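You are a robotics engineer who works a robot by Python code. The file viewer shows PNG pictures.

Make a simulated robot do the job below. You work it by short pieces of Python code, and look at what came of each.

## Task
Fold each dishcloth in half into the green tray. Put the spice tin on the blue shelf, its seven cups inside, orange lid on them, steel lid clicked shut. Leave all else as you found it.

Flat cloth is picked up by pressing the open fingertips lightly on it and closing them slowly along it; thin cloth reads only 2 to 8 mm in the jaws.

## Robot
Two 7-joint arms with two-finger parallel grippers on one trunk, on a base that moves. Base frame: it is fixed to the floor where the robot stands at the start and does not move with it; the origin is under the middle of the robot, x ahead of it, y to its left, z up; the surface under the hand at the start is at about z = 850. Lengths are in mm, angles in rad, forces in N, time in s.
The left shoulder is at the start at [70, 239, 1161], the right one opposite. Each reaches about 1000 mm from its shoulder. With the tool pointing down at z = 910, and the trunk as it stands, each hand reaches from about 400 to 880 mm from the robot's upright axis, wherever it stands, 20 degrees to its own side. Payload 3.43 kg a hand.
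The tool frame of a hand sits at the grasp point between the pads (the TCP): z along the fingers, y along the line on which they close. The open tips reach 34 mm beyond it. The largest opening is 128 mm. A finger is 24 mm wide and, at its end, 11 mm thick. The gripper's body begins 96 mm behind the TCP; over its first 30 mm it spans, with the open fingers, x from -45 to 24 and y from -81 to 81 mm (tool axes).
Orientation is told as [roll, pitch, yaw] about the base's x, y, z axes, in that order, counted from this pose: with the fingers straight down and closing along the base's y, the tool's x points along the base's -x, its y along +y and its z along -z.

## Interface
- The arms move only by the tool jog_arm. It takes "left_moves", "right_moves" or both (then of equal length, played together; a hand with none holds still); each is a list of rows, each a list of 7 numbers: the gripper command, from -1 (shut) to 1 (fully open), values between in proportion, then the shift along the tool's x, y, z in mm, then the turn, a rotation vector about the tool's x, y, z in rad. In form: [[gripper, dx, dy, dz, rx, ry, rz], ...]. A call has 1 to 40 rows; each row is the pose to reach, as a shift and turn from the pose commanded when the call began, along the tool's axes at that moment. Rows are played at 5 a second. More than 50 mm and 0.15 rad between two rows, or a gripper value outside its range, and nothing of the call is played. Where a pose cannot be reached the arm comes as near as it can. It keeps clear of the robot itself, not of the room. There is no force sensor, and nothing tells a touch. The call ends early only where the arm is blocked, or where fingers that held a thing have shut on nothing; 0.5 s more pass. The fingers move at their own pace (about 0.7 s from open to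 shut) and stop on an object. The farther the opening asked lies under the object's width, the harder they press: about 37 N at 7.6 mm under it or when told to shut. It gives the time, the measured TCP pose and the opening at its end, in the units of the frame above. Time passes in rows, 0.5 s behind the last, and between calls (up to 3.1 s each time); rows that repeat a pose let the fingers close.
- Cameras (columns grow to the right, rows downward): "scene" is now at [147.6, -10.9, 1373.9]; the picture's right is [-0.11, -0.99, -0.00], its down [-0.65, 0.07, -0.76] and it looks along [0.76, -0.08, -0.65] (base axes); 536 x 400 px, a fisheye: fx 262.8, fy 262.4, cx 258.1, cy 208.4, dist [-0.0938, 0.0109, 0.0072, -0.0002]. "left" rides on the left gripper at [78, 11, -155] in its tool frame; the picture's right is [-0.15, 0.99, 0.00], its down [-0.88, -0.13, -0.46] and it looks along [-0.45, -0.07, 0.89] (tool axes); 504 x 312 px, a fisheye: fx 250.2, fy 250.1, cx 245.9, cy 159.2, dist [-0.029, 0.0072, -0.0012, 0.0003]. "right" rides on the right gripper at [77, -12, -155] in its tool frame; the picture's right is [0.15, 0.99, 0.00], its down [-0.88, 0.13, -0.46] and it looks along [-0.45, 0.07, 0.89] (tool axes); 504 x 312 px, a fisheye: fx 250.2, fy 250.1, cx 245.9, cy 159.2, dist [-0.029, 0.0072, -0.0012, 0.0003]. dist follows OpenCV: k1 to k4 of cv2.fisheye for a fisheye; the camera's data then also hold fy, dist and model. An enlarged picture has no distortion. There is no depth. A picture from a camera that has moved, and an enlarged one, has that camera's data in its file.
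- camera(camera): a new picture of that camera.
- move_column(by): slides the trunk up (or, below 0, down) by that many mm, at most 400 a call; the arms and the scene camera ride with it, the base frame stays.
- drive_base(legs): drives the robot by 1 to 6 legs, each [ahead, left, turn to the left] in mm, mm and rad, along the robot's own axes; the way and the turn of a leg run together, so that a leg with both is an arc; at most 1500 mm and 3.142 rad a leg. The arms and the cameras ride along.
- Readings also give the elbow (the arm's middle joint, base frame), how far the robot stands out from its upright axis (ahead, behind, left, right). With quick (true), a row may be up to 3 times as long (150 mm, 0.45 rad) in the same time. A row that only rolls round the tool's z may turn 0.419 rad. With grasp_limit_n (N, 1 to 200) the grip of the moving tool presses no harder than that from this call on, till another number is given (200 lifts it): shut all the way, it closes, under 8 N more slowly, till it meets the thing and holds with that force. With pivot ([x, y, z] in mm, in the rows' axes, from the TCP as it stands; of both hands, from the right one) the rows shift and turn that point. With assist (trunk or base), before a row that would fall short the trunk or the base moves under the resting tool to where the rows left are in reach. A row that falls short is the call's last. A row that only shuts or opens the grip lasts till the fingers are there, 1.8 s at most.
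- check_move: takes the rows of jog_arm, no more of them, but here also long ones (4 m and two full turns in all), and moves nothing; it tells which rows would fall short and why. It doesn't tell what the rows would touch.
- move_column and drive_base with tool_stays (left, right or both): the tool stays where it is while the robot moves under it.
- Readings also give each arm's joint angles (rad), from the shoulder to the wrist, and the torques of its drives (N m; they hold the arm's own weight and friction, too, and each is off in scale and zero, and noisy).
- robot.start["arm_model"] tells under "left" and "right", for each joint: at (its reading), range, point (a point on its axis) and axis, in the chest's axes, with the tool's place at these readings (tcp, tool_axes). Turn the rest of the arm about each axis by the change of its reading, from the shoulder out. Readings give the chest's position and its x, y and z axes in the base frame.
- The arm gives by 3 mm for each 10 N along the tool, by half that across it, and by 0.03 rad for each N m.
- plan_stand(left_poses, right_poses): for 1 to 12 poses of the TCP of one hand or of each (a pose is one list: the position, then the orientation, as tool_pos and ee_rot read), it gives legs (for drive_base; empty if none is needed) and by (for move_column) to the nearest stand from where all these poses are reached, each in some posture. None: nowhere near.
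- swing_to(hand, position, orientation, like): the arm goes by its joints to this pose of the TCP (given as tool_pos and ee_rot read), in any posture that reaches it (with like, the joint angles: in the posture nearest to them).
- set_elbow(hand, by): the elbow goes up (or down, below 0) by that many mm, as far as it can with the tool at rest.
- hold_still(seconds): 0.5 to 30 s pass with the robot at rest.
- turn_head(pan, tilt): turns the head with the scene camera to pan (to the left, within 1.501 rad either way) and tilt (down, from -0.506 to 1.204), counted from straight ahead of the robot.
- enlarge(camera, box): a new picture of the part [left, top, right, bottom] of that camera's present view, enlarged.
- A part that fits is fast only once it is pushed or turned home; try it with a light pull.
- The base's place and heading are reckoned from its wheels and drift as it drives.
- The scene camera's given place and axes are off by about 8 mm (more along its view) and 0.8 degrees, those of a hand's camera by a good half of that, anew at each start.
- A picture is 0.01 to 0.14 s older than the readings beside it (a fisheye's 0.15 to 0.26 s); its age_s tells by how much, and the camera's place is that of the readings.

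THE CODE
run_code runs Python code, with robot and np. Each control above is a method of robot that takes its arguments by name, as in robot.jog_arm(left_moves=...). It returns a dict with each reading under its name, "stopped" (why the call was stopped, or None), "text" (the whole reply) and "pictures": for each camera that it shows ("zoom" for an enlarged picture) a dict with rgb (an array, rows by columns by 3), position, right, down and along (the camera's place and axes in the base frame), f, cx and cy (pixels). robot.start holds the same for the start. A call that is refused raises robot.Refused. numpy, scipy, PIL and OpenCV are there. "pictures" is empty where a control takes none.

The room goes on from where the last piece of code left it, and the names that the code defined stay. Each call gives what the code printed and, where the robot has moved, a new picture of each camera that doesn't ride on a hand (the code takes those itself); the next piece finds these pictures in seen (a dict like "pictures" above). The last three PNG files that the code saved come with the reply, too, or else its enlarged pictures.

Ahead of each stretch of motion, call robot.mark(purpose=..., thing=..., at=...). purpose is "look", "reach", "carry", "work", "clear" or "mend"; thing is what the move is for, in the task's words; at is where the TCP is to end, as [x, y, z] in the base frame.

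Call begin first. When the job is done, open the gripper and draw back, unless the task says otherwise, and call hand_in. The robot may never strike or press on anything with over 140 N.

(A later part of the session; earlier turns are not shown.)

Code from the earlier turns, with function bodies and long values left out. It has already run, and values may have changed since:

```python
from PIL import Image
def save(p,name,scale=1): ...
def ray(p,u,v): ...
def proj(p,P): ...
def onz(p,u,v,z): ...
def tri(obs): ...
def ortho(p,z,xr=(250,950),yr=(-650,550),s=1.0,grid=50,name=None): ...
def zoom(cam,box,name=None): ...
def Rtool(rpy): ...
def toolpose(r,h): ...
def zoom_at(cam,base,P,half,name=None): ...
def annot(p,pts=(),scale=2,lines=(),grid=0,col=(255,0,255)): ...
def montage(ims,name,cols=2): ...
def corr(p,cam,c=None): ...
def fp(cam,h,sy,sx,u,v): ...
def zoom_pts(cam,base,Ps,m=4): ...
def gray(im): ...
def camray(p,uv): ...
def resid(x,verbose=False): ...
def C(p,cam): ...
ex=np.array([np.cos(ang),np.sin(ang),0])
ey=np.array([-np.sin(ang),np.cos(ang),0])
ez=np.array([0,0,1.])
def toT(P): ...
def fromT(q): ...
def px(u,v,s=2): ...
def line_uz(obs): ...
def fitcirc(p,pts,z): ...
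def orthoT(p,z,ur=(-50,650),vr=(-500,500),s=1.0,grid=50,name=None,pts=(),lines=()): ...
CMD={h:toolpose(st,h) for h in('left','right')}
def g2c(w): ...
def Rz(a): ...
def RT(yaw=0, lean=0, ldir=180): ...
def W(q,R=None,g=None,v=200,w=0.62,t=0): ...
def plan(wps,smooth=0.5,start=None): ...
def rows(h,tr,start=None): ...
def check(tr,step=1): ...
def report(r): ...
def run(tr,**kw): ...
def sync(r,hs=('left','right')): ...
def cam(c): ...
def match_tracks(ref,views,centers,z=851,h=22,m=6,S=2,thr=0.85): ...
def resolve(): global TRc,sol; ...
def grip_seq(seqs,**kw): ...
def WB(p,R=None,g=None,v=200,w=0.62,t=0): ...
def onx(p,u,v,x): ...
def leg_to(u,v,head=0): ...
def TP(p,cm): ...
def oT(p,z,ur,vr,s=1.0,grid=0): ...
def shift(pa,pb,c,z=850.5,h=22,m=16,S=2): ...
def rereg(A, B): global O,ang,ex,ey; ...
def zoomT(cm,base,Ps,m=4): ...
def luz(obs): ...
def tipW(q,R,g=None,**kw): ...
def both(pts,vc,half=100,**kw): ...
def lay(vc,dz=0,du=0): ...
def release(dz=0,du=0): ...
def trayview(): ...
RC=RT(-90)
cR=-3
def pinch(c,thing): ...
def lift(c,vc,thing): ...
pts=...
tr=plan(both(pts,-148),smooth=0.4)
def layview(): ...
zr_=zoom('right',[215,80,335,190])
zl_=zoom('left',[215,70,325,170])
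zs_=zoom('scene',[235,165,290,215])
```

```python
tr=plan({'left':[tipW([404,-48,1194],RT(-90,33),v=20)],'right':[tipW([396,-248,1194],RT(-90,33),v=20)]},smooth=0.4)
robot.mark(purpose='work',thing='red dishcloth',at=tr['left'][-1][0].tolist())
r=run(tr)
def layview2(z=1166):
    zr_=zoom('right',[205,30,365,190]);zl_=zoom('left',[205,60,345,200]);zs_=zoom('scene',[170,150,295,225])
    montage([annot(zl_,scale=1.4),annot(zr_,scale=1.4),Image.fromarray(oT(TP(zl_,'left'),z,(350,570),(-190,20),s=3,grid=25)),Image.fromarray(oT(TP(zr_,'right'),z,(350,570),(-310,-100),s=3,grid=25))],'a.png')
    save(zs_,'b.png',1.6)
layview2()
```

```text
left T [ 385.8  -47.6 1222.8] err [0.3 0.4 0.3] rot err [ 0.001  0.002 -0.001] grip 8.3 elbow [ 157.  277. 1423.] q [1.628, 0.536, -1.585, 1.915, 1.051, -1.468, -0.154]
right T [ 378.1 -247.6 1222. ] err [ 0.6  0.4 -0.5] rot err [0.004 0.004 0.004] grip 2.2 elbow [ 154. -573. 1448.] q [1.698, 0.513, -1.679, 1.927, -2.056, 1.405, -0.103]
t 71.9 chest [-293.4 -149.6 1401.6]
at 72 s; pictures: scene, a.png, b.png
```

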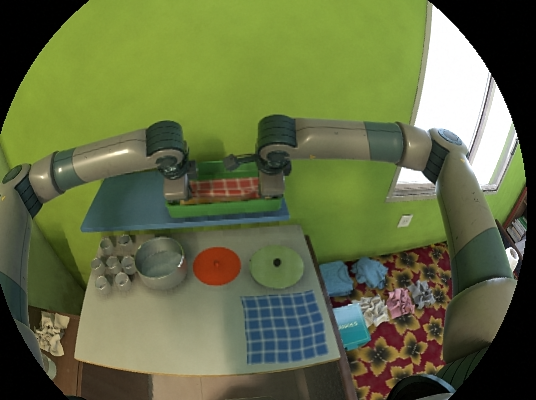

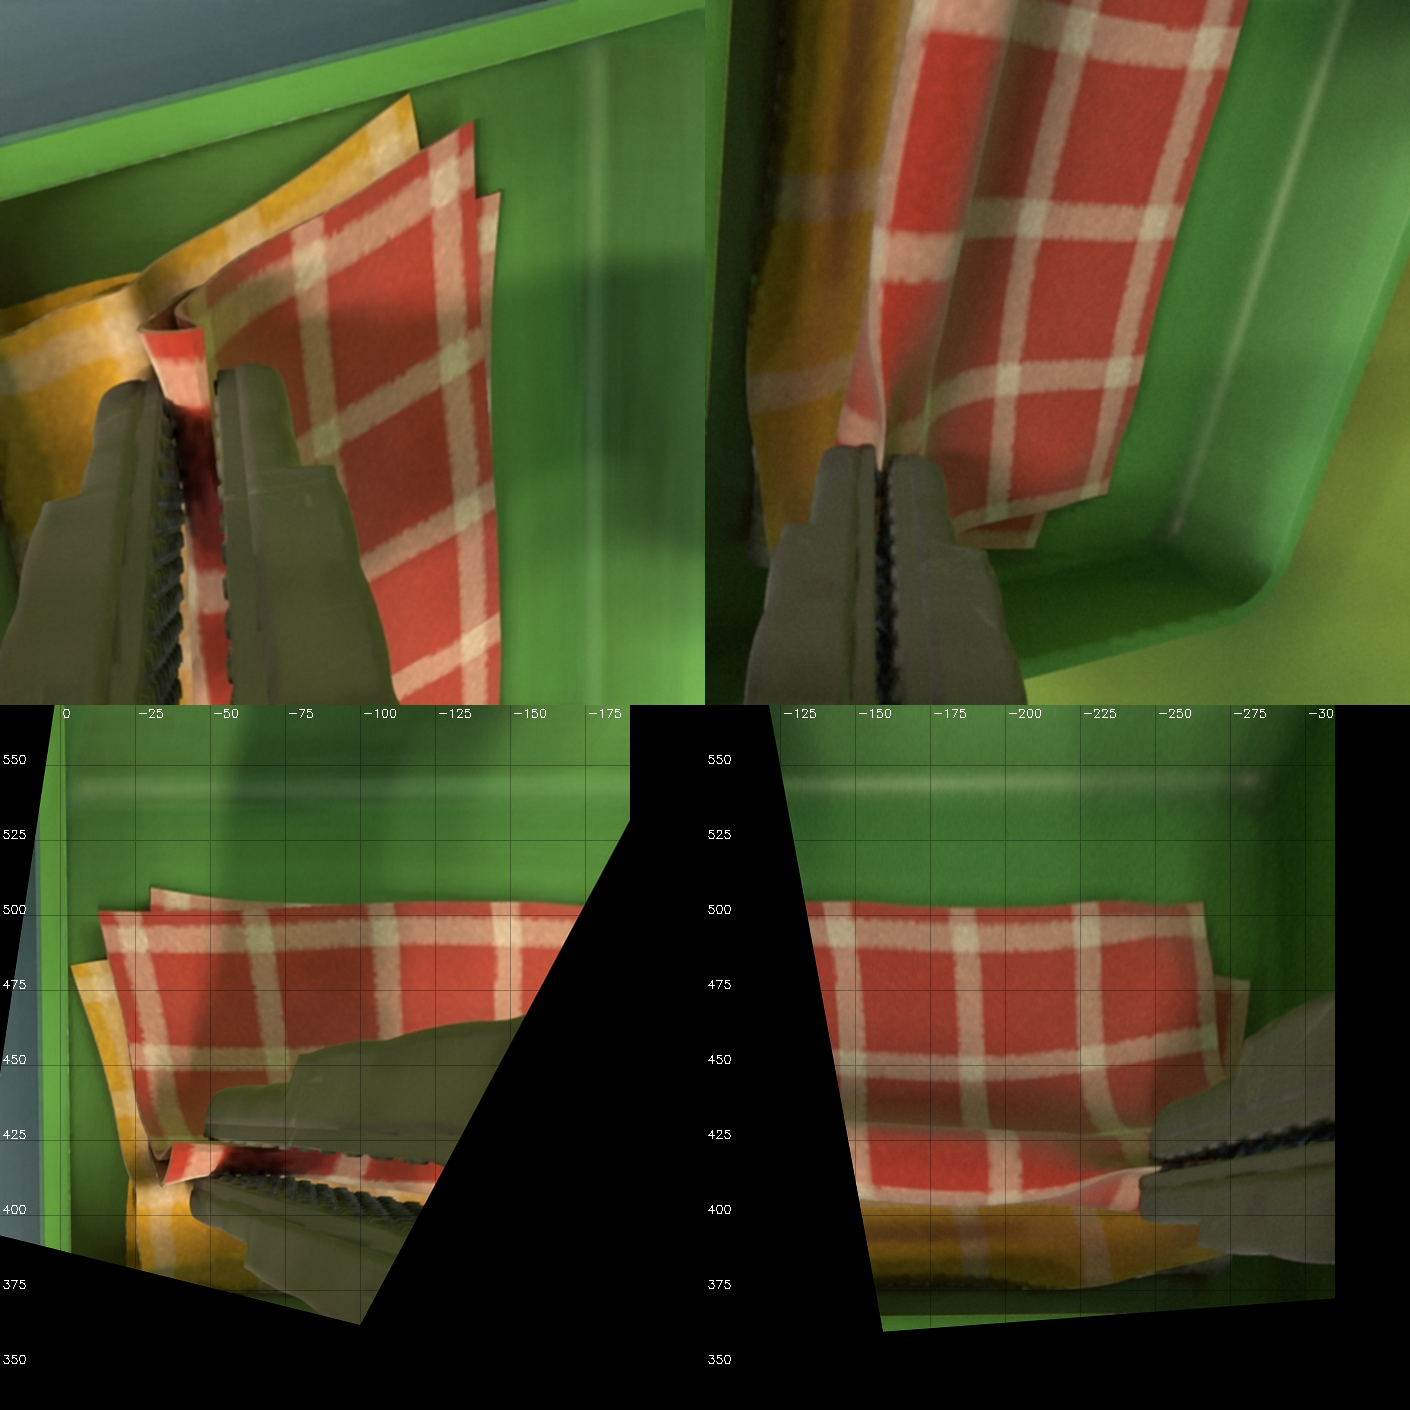

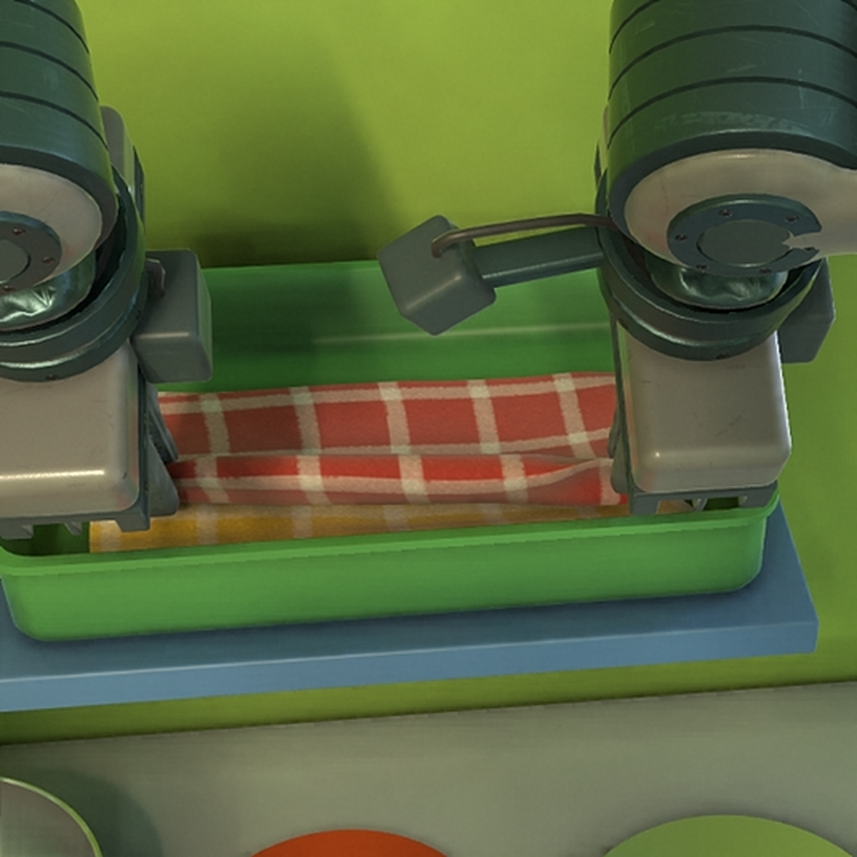

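```python
def let_go(op=26,back=48):
    w={}
    for h in CMD:
        p,R=CMD[h];y=R[:,1]*np.sign(R[:,1]@ex)
        w[h]=[WB(p+y*(op/2-4),R,op,t=0.6),WB(p+y*(op/2-4),R,op,t=0.3),WB(p+y*(op/2-4)-R[:,2]*back,R,op,v=70)]
    return plan(w,smooth=0.3)
tr=let_go()
robot.mark(purpose='clear',thing='red dishcloth',at=tr['left'][-1][0].tolist())
r=run(tr)
layview2()
```

```text
left T [ 366.5  -47.9 1267.9] err [-0.4  0.1  0.2] rot err [-0.004 -0.004 -0.001] grip 24.1 elbow [ 153.  281. 1453.] q [1.705, 0.545, -1.559, 1.97, 1.129, -1.518, -0.133]
right T [ 359.2 -247.8 1267.7] err [0.3 0.2 0. ] rot err [ 0.001 -0.003  0.005] grip 24.5 elbow [ 147. -578. 1474.] q [1.766, 0.524, -1.634, 1.977, -1.981, 1.466, -0.093]
t 74.2 chest [-293.7 -149.5 1400.9]
at 74 s; pictures: scene, a.png, b.png
```

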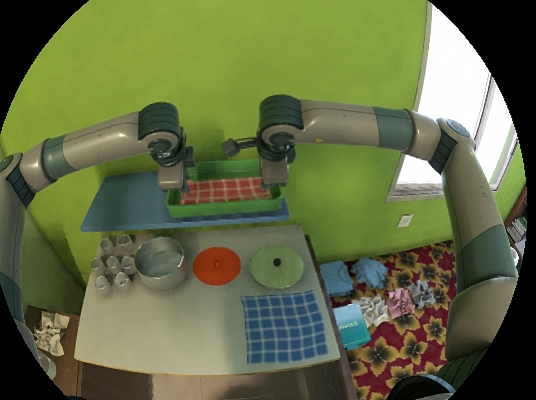

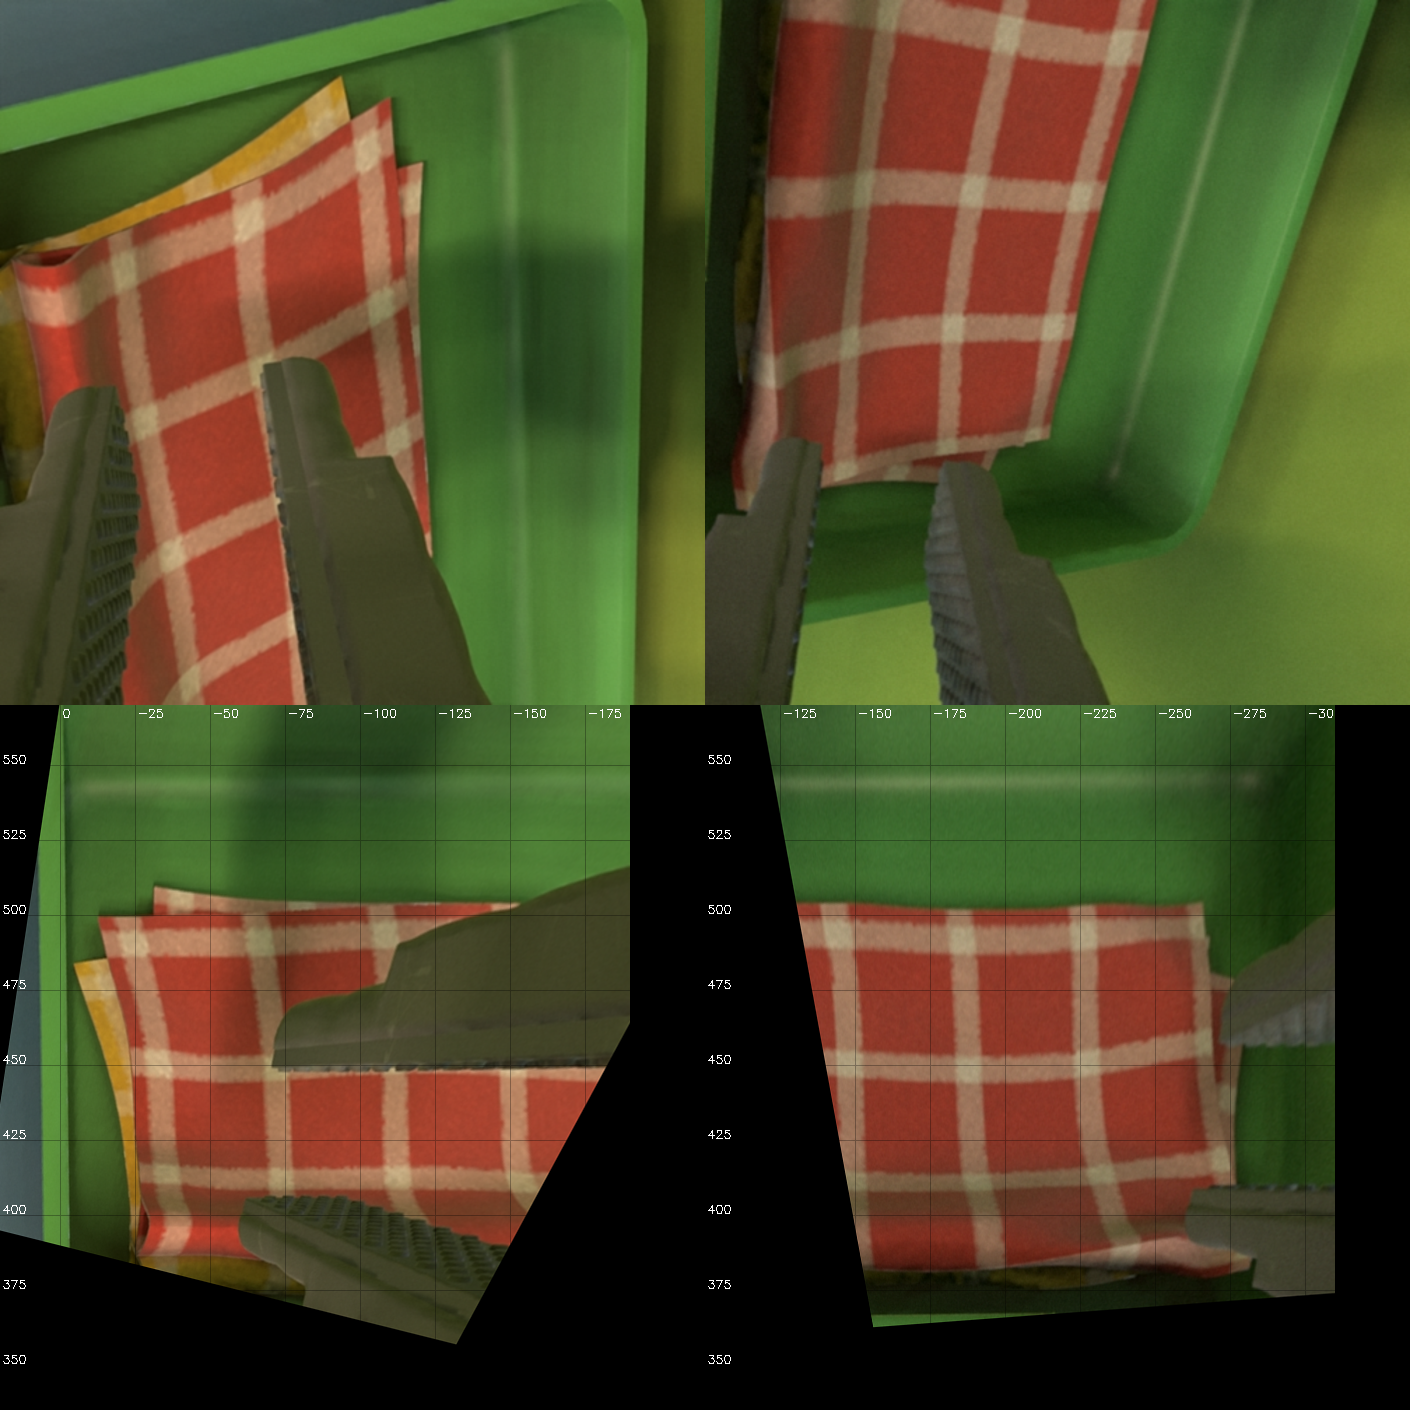

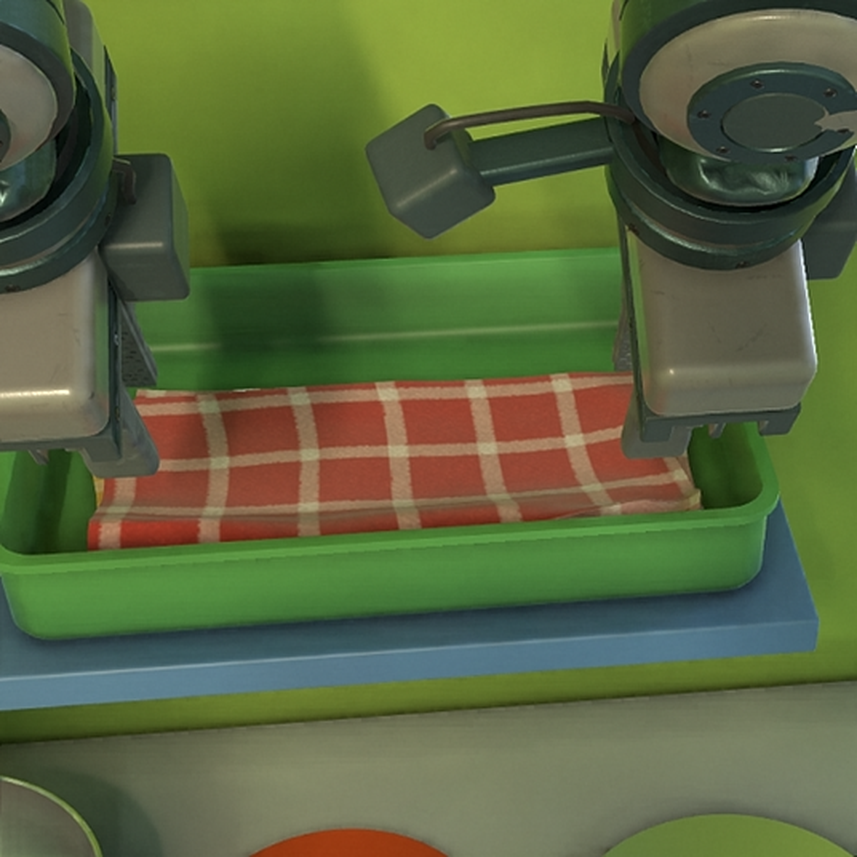

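```python
cB=-297
tr=plan({'left':[tipW([230,-100,1265],RT(-90,15),50,v=220),W([160,cB+100,1150],RC,50,v=220),W([149,cB+100,915],RC,v=200)],
         'right':[tipW([230,-300,1265],RT(-90,15),50,v=220),W([160,cB-100,1150],RC,50,v=220),W([149,cB-100,915],RC,v=200)]},smooth=0.6)
check(tr)
robot.mark(purpose='reach',thing='blue dishcloth',at=fromT([149,cB+100,884]).tolist())
r=run(tr)
lz=zoom('left',[115,80,385,250]);rz=zoom('right',[115,0,410,240]);zs_=zoom('scene',[165,145,295,230])
montage([Image.fromarray(oT(TP(lz,'left'),851,(0,300),(-440,-140),s=2.3,grid=25)),Image.fromarray(oT(TP(rz,'right'),851,(0,300),(-440,-140),s=2.3,grid=25)),annot(zs_,scale=1.3),Image.fromarray(oT(TP(zs_,'scene'),1168,(300,570),(-310,20),s=2.1,grid=25))],'a.png')
```

```text
every row is in reach
left T [ 149.4 -195.6  914.2] err [ 0.4  1.4 -0.8] rot err [ 0.    -0.004  0.001] grip 50.0 elbow [ 167.  131. 1240.] q [1.201, 0.176, -1.84, 1.803, 1.122, -1.351, 0.162]
right T [ 149.7 -395.3  914.5] err [ 0.7  1.7 -0.5] rot err [ 0.001 -0.003  0.001] grip 49.7 elbow [  51. -692. 1285.] q [1.21, 0.846, -1.868, 2.077, -2.089, 1.216, -0.213]
t 79.0 chest [-294.3 -151.1 1401.9]
at 79 s; pictures: scene, a.png
```

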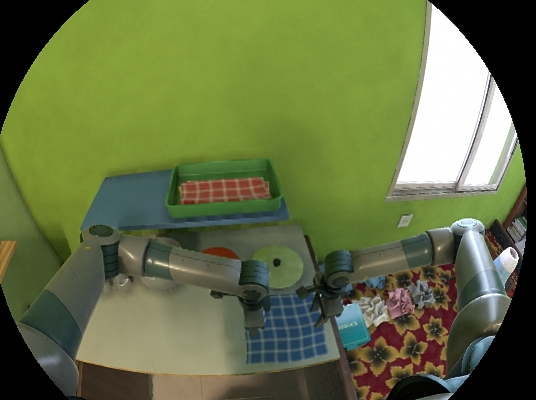

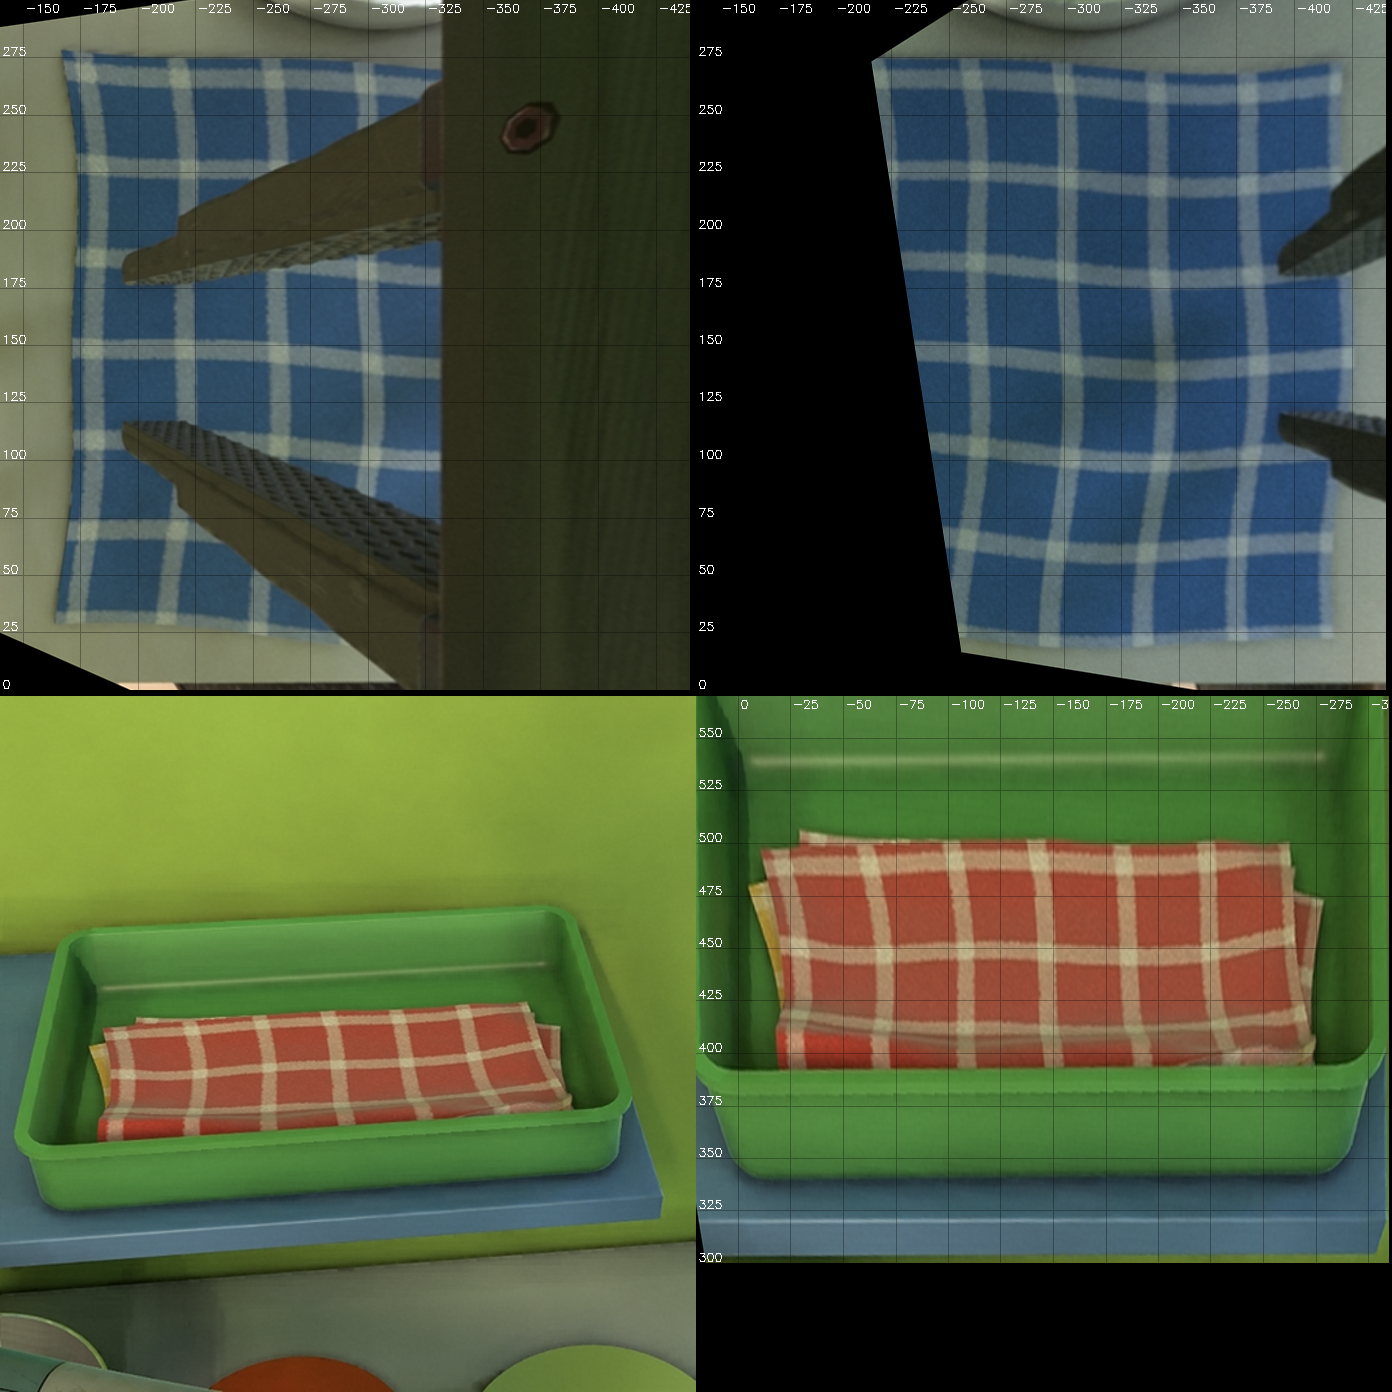

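```python
tr=plan({'left':[W([149.8,cB+99,890],v=80),W([149.8,cB+99,883.6],v=25)],
         'right':[W([148.3,cB-101,890],v=80),W([148.3,cB-101,883.4],v=25)]},smooth=0.3)
for h in tr:
    p,R,_=tr[h][-1];tr[h]=[(a,b,50.) for a,b,_ in tr[h]]+[(p,R,50.)]
r=run(tr)
robot.mark(purpose='work',thing='blue dishcloth',at=CMD['left'][0].tolist())
sq=[44,38,32,26,20,13,6,0,0]
r=grip_seq({'left':sq,'right':sq})
a=zoom('left',[110,50,390,250]);b=zoom('right',[110,20,390,250]);montage([annot(a,scale=1.3),annot(b,scale=1.3)],'c.png')
if 1.5<r['left_grip_width']<11 and 1.5<r['right_grip_width']<11:
    tr=plan({'left':[W([150,cB+99,990],v=110),W([165,-268+99,1090],v=170)],
             'right':[W([149,cB-101,990],v=110),W([165,-268-101,1090],v=170)]},smooth=0.5)
    robot.mark(purpose='carry',thing='blue dishcloth',at=tr['left'][-1][0].tolist())
    r=run(tr)
    a=zoom('left',[180,70,330,220]);b=zoom('right',[180,0,340,200]);s_=cam('scene');m=(CMD['left'][0]+CMD['right'][0])/2
    c_=zoom_pts('scene',s_,[m+ey*150,m-ey*150,m-ez*180+ey*150,m-ez*180-ey*150])
    montage([annot(a,scale=1.3),annot(b,scale=1.3)],'a.png');save(c_,'b.png',2)
```

```text
left T [ 150.6 -196.5  885.6] err [0.8 1.5 2. ] rot err [ 0.002 -0.005  0.001] grip 50.0 elbow [ 160.  126. 1223.] q [1.161, 0.166, -1.859, 1.74, 1.089, -1.319, 0.134]
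right T [ 148.7 -396.6  885.4] err [0.4 1.4 2. ] rot err [-0.003 -0.001  0.001] grip 49.7 elbow [  52. -685. 1271.] q [1.175, 0.824, -1.895, 2.021, -2.128, 1.168, -0.216]
t 80.3 chest [-295.7 -150.9 1401.8]
left T [ 150.8 -196.9  885.6] err [1.  1.1 2. ] rot err [ 0.005 -0.002  0.001] grip 8.6 elbow [ 160.  126. 1223.] q [1.161, 0.164, -1.857, 1.737, 1.094, -1.319, 0.131]
right T [ 150.  -395.4  885.9] err [1.7 2.6 2.5] rot err [ 0.005 -0.006 -0.002] grip 3.2 elbow [  51. -686. 1271.] q [1.173, 0.827, -1.892, 2.021, -2.126, 1.161, -0.218]
t 87.5 chest [-295.6 -151.  1401.5]
left T [ 165.8 -168.5 1090.3] err [0.8 0.5 0.3] rot err [ 0.002 -0.001  0.001] grip 8.6 elbow [ 191.  169. 1348.] q [1.447, 0.267, -1.641, 2.011, 1.414, -1.531, 0.185]
right T [ 165.8 -368.1 1089.4] err [ 0.8  0.9 -0.6] rot err [ 0.005 -0.002 -0.001] grip 2.5 elbow [  75. -691. 1379.] q [1.513, 0.846, -1.735, 2.244, -1.735, 1.429, -0.162]
t 90.5 chest [-294.  -151.1 1401.9]
at 91 s; pictures: scene, c.png, a.png, b.png
```

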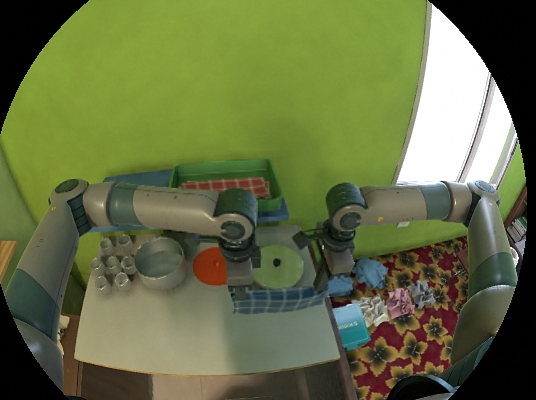

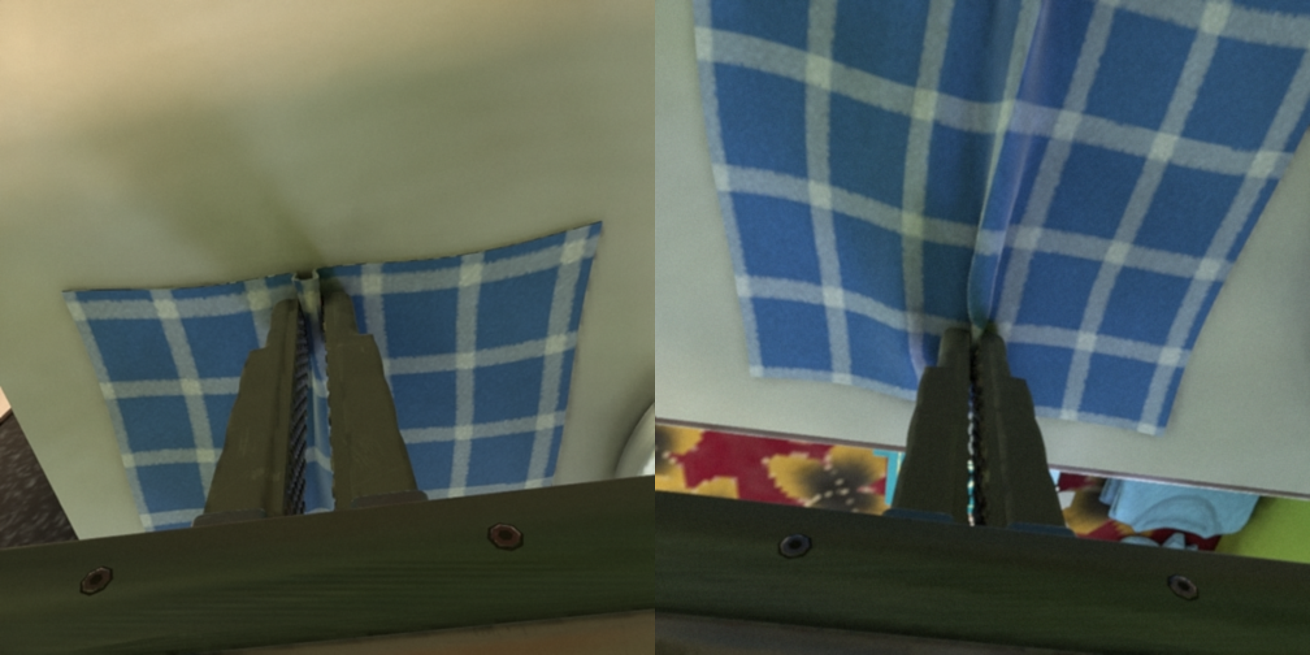

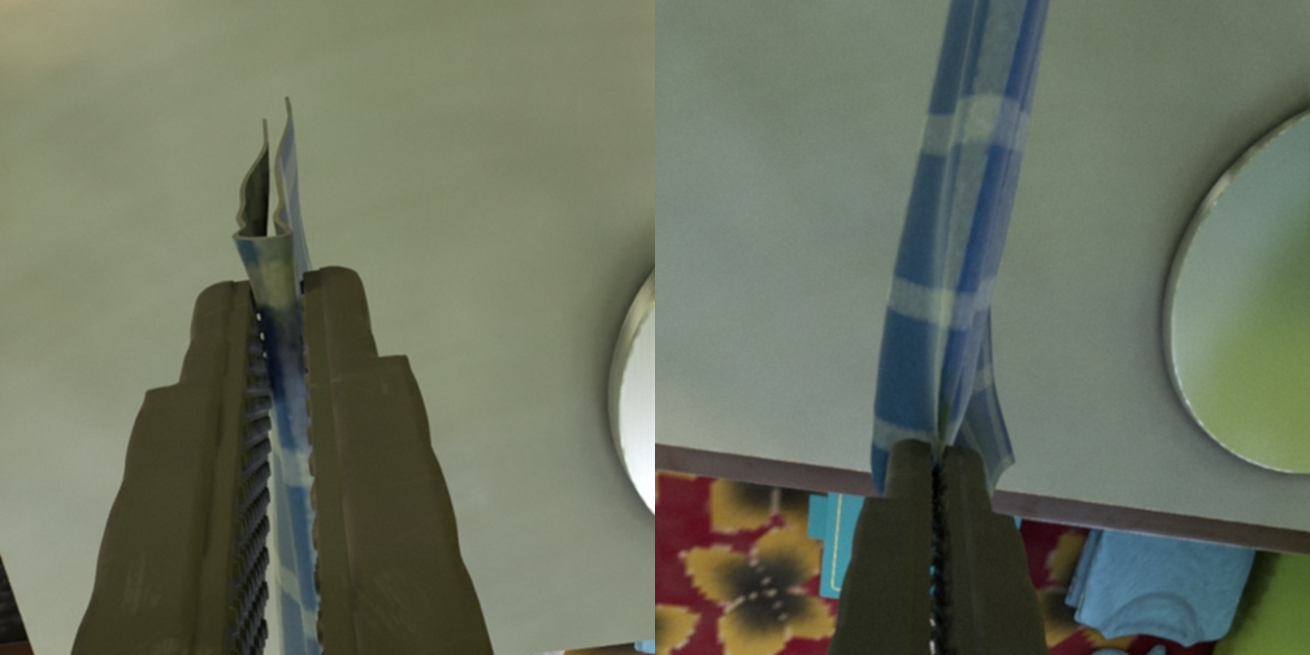

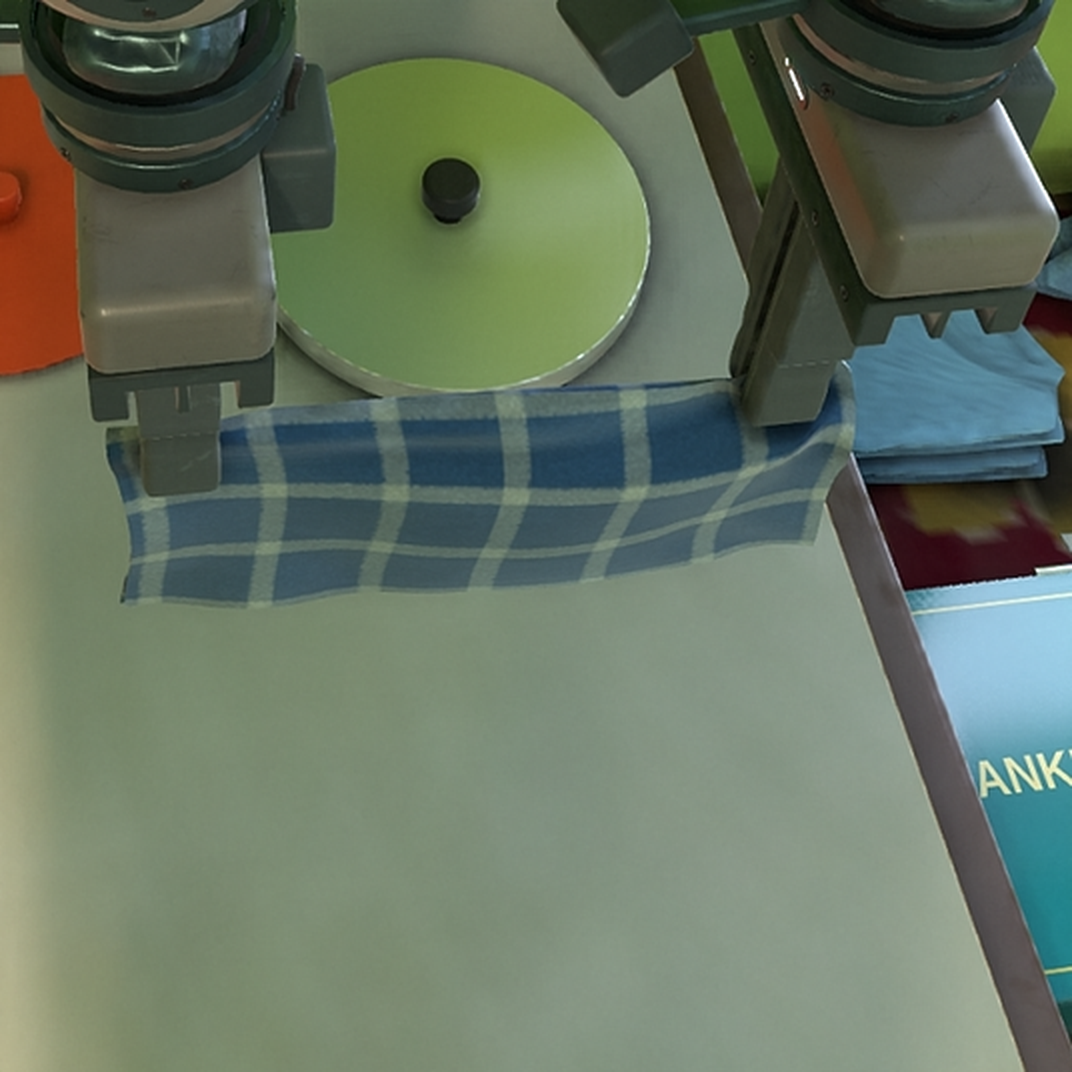

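```python
pts=[(200,1270,8,None,dict(v=200)),(300,1345,22,None,dict(v=170)),(490,1338,50,None,dict(v=150))]
tr=plan(both(pts,-148),smooth=0.5)
print(len(tr['left']));check(tr)
robot.mark(purpose='carry',thing='blue dishcloth',at=tr['left'][-1][0].tolist())
r=run(tr)
zl_=zoom('left',[120,60,320,240]);zr_=zoom('right',[120,0,330,200]);zs_=zoom('scene',[165,115,300,225])
montage([annot(zl_,scale=1.4),annot(zr_,scale=1.4)],'a.png');save(zs_,'b.png',2)
```

```text
19
every row is in reach
left T [ 464.3  -46.7 1360.5] err [0.3 1.3 0.6] rot err [ 0.001  0.002 -0.001] grip 2.9 elbow [ 155.  267. 1480.] q [1.772, 0.508, -1.541, 1.787, 0.923, -1.417, -0.244]
right T [ 464.9 -245.9 1360. ] err [1.  2.1 0.1] rot err [ 0.003  0.001 -0.001] grip 2.5 elbow [ 150. -560. 1501.] q [1.831, 0.476, -1.627, 1.768, -2.183, 1.361, -0.202]
t 96.0 chest [-293.  -149.6 1401.2]
at 96 s; pictures: scene, a.png, b.png
```

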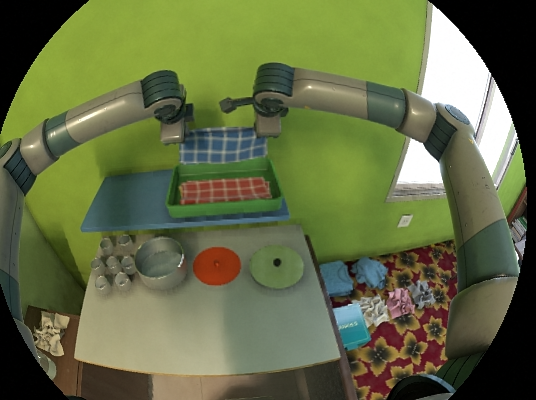

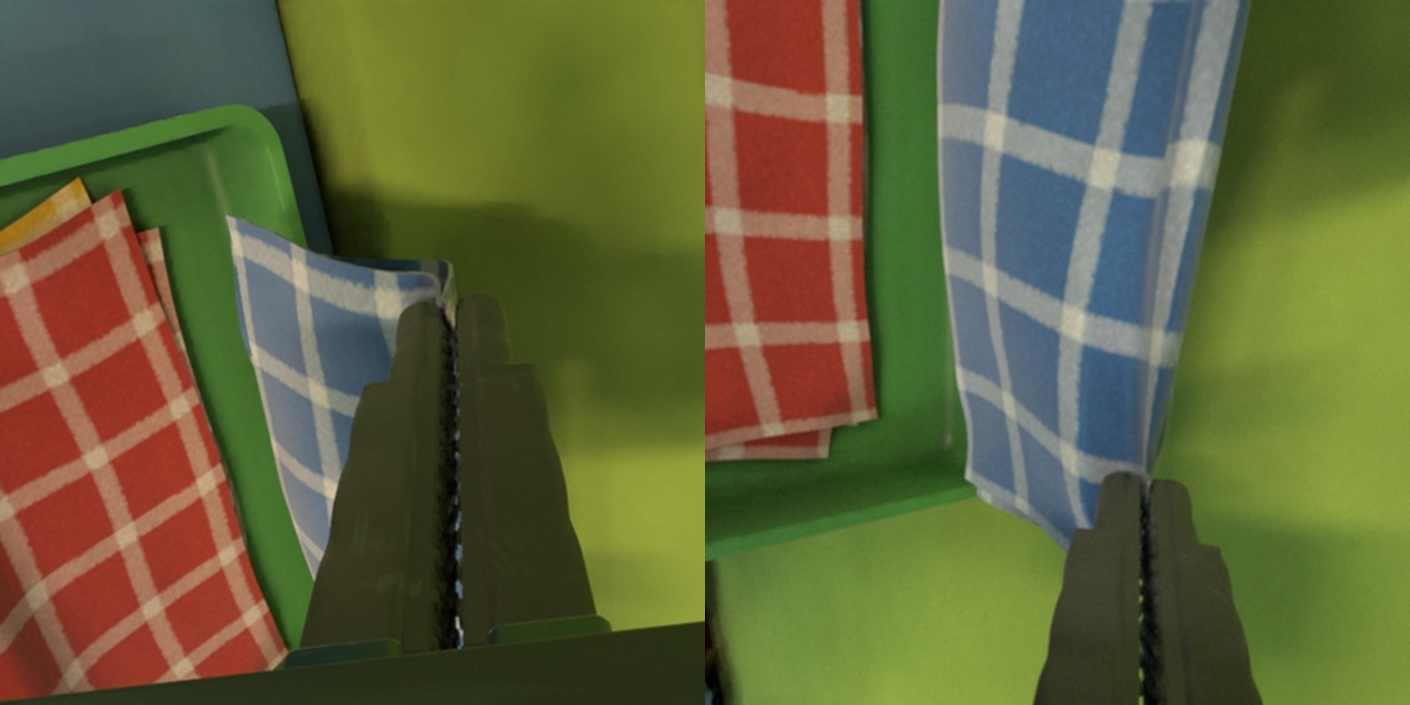

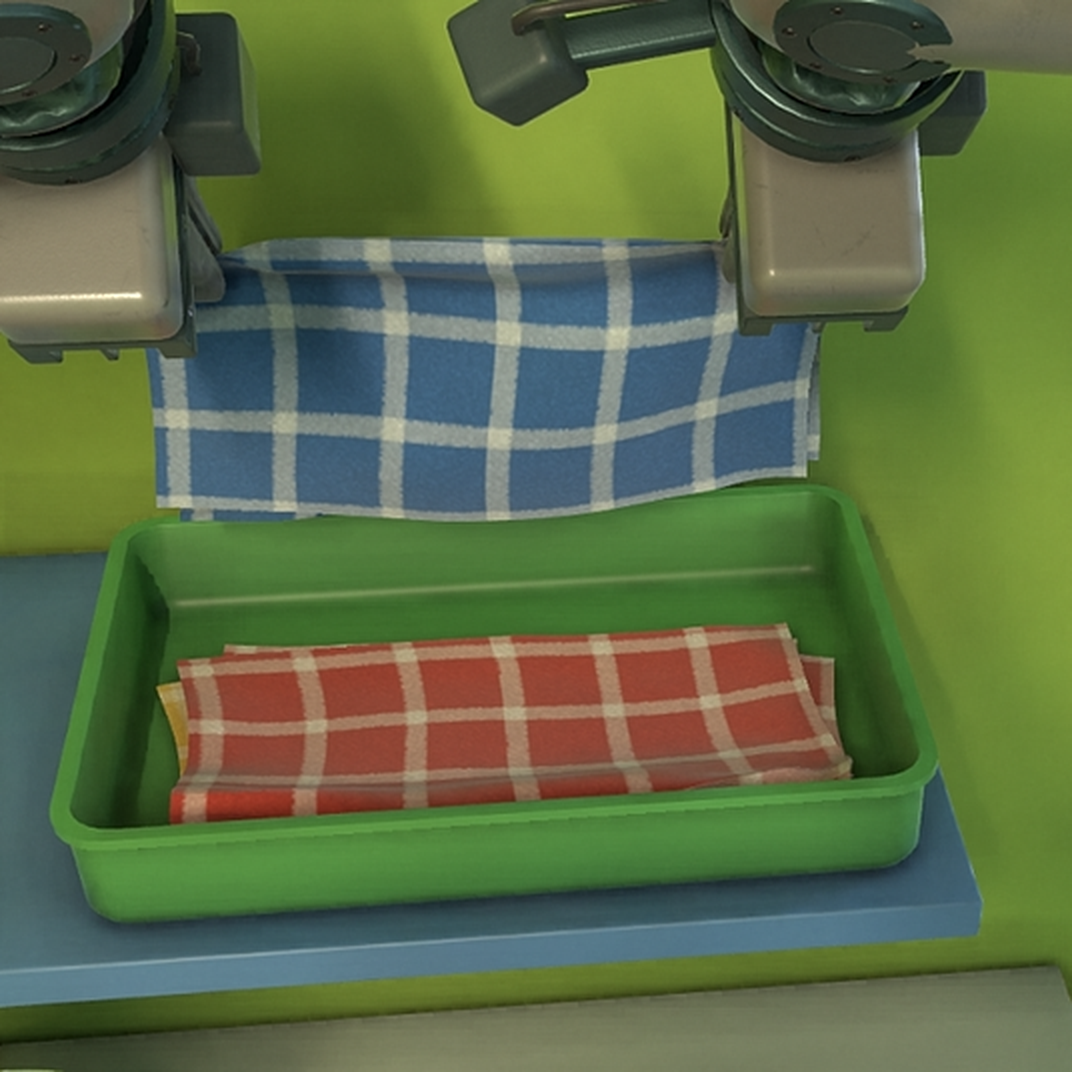

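```python
S_=TP(zs_,'scene');L_=TP(zl_,'left');R_=TP(zr_,'right')
print(tri([(S_,*px(157,507)),(L_,*px(227,215,1.4))]))
print(tri([(S_,*px(806,476)),(R_,*px(262,481,1.4))]))
print(tri([(S_,*px(820,459)),(R_,*px(275,499,1.4))]))
print(tri([(S_,*px(500,520)),(R_,*px(233,105,1.4))]))
print('red fold left',tri([(S_,*px(172,792)),(TP(zl_,'left'),*px(0,255,1.4))]))
save(zoom('left',[215,105,280,170]),'a.png',1.5)
```

```text
(array([ 493.116,  -17.655, 1241.724]), [0.23306122954212316, 0.23306122954203107])
(array([ 500.044, -269.568, 1238.833]), [1.2057551301718632, 1.205755130171724])
(array([ 501.608, -275.315, 1245.515]), [1.4449147665337403, 1.4449147665338553])
(array([ 490.503, -144.539, 1230.853]), [2.1231200766006104, 2.1231200766005367])
red fold left (array([ 448.973,  -18.069, 1143.878]), [9.486764883142305, 9.48676488314237])
at 96 s; pictures: a.png
```

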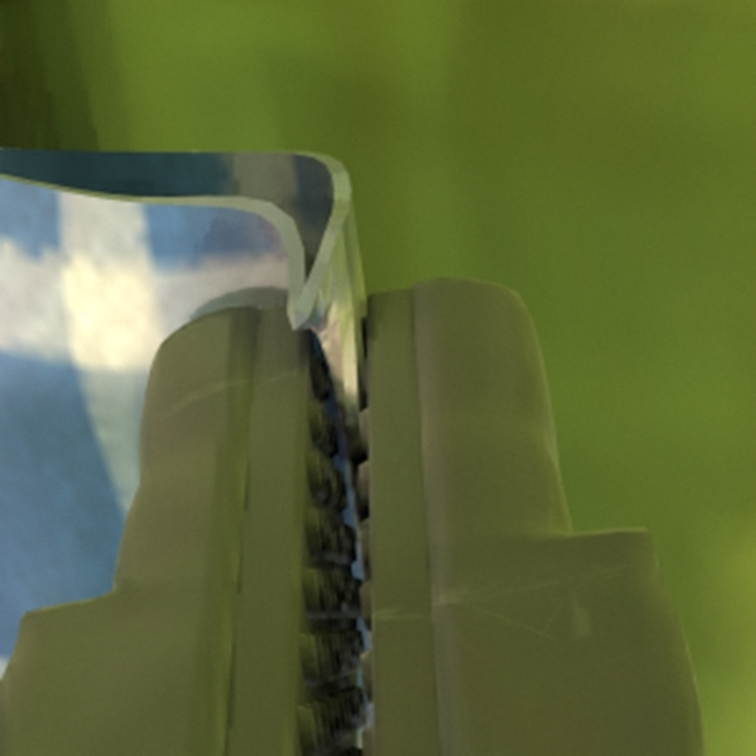

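```python
pts=[(522,1318,50,None,dict(v=80)),(525,1278,50,None,dict(v=70)),(503,1259,50,None,dict(v=60)),(462,1220,52,None,dict(v=70)),(418,1188,54,None,dict(v=55))]
tr=plan(both(pts,-146),smooth=0.4)
print(len(tr['left']));check(tr)
robot.mark(purpose='work',thing='blue dishcloth',at=tr['left'][-1][0].tolist())
r=run(tr)
layview2(1168)
```

```text
19
every row is in reach
left T [ 390.8  -45.1 1208.4] err [0.3 0.9 0.4] rot err [0.002 0.001 0.003] grip 2.9 elbow [ 152.  288. 1385.] q [1.531, 0.562, -1.679, 2.093, 0.527, -1.494, 0.061]
right T [ 390.4 -245.  1207.8] err [-0.1  1.  -0.2] rot err [0.007 0.003 0.006] grip 2.9 elbow [ 155. -578. 1410.] q [1.604, 0.522, -1.768, 2.075, -2.587, 1.447, 0.129]
t 101.0 chest [-293.5 -149.7 1403.1]
at 101 s; pictures: scene, a.png, b.png
```

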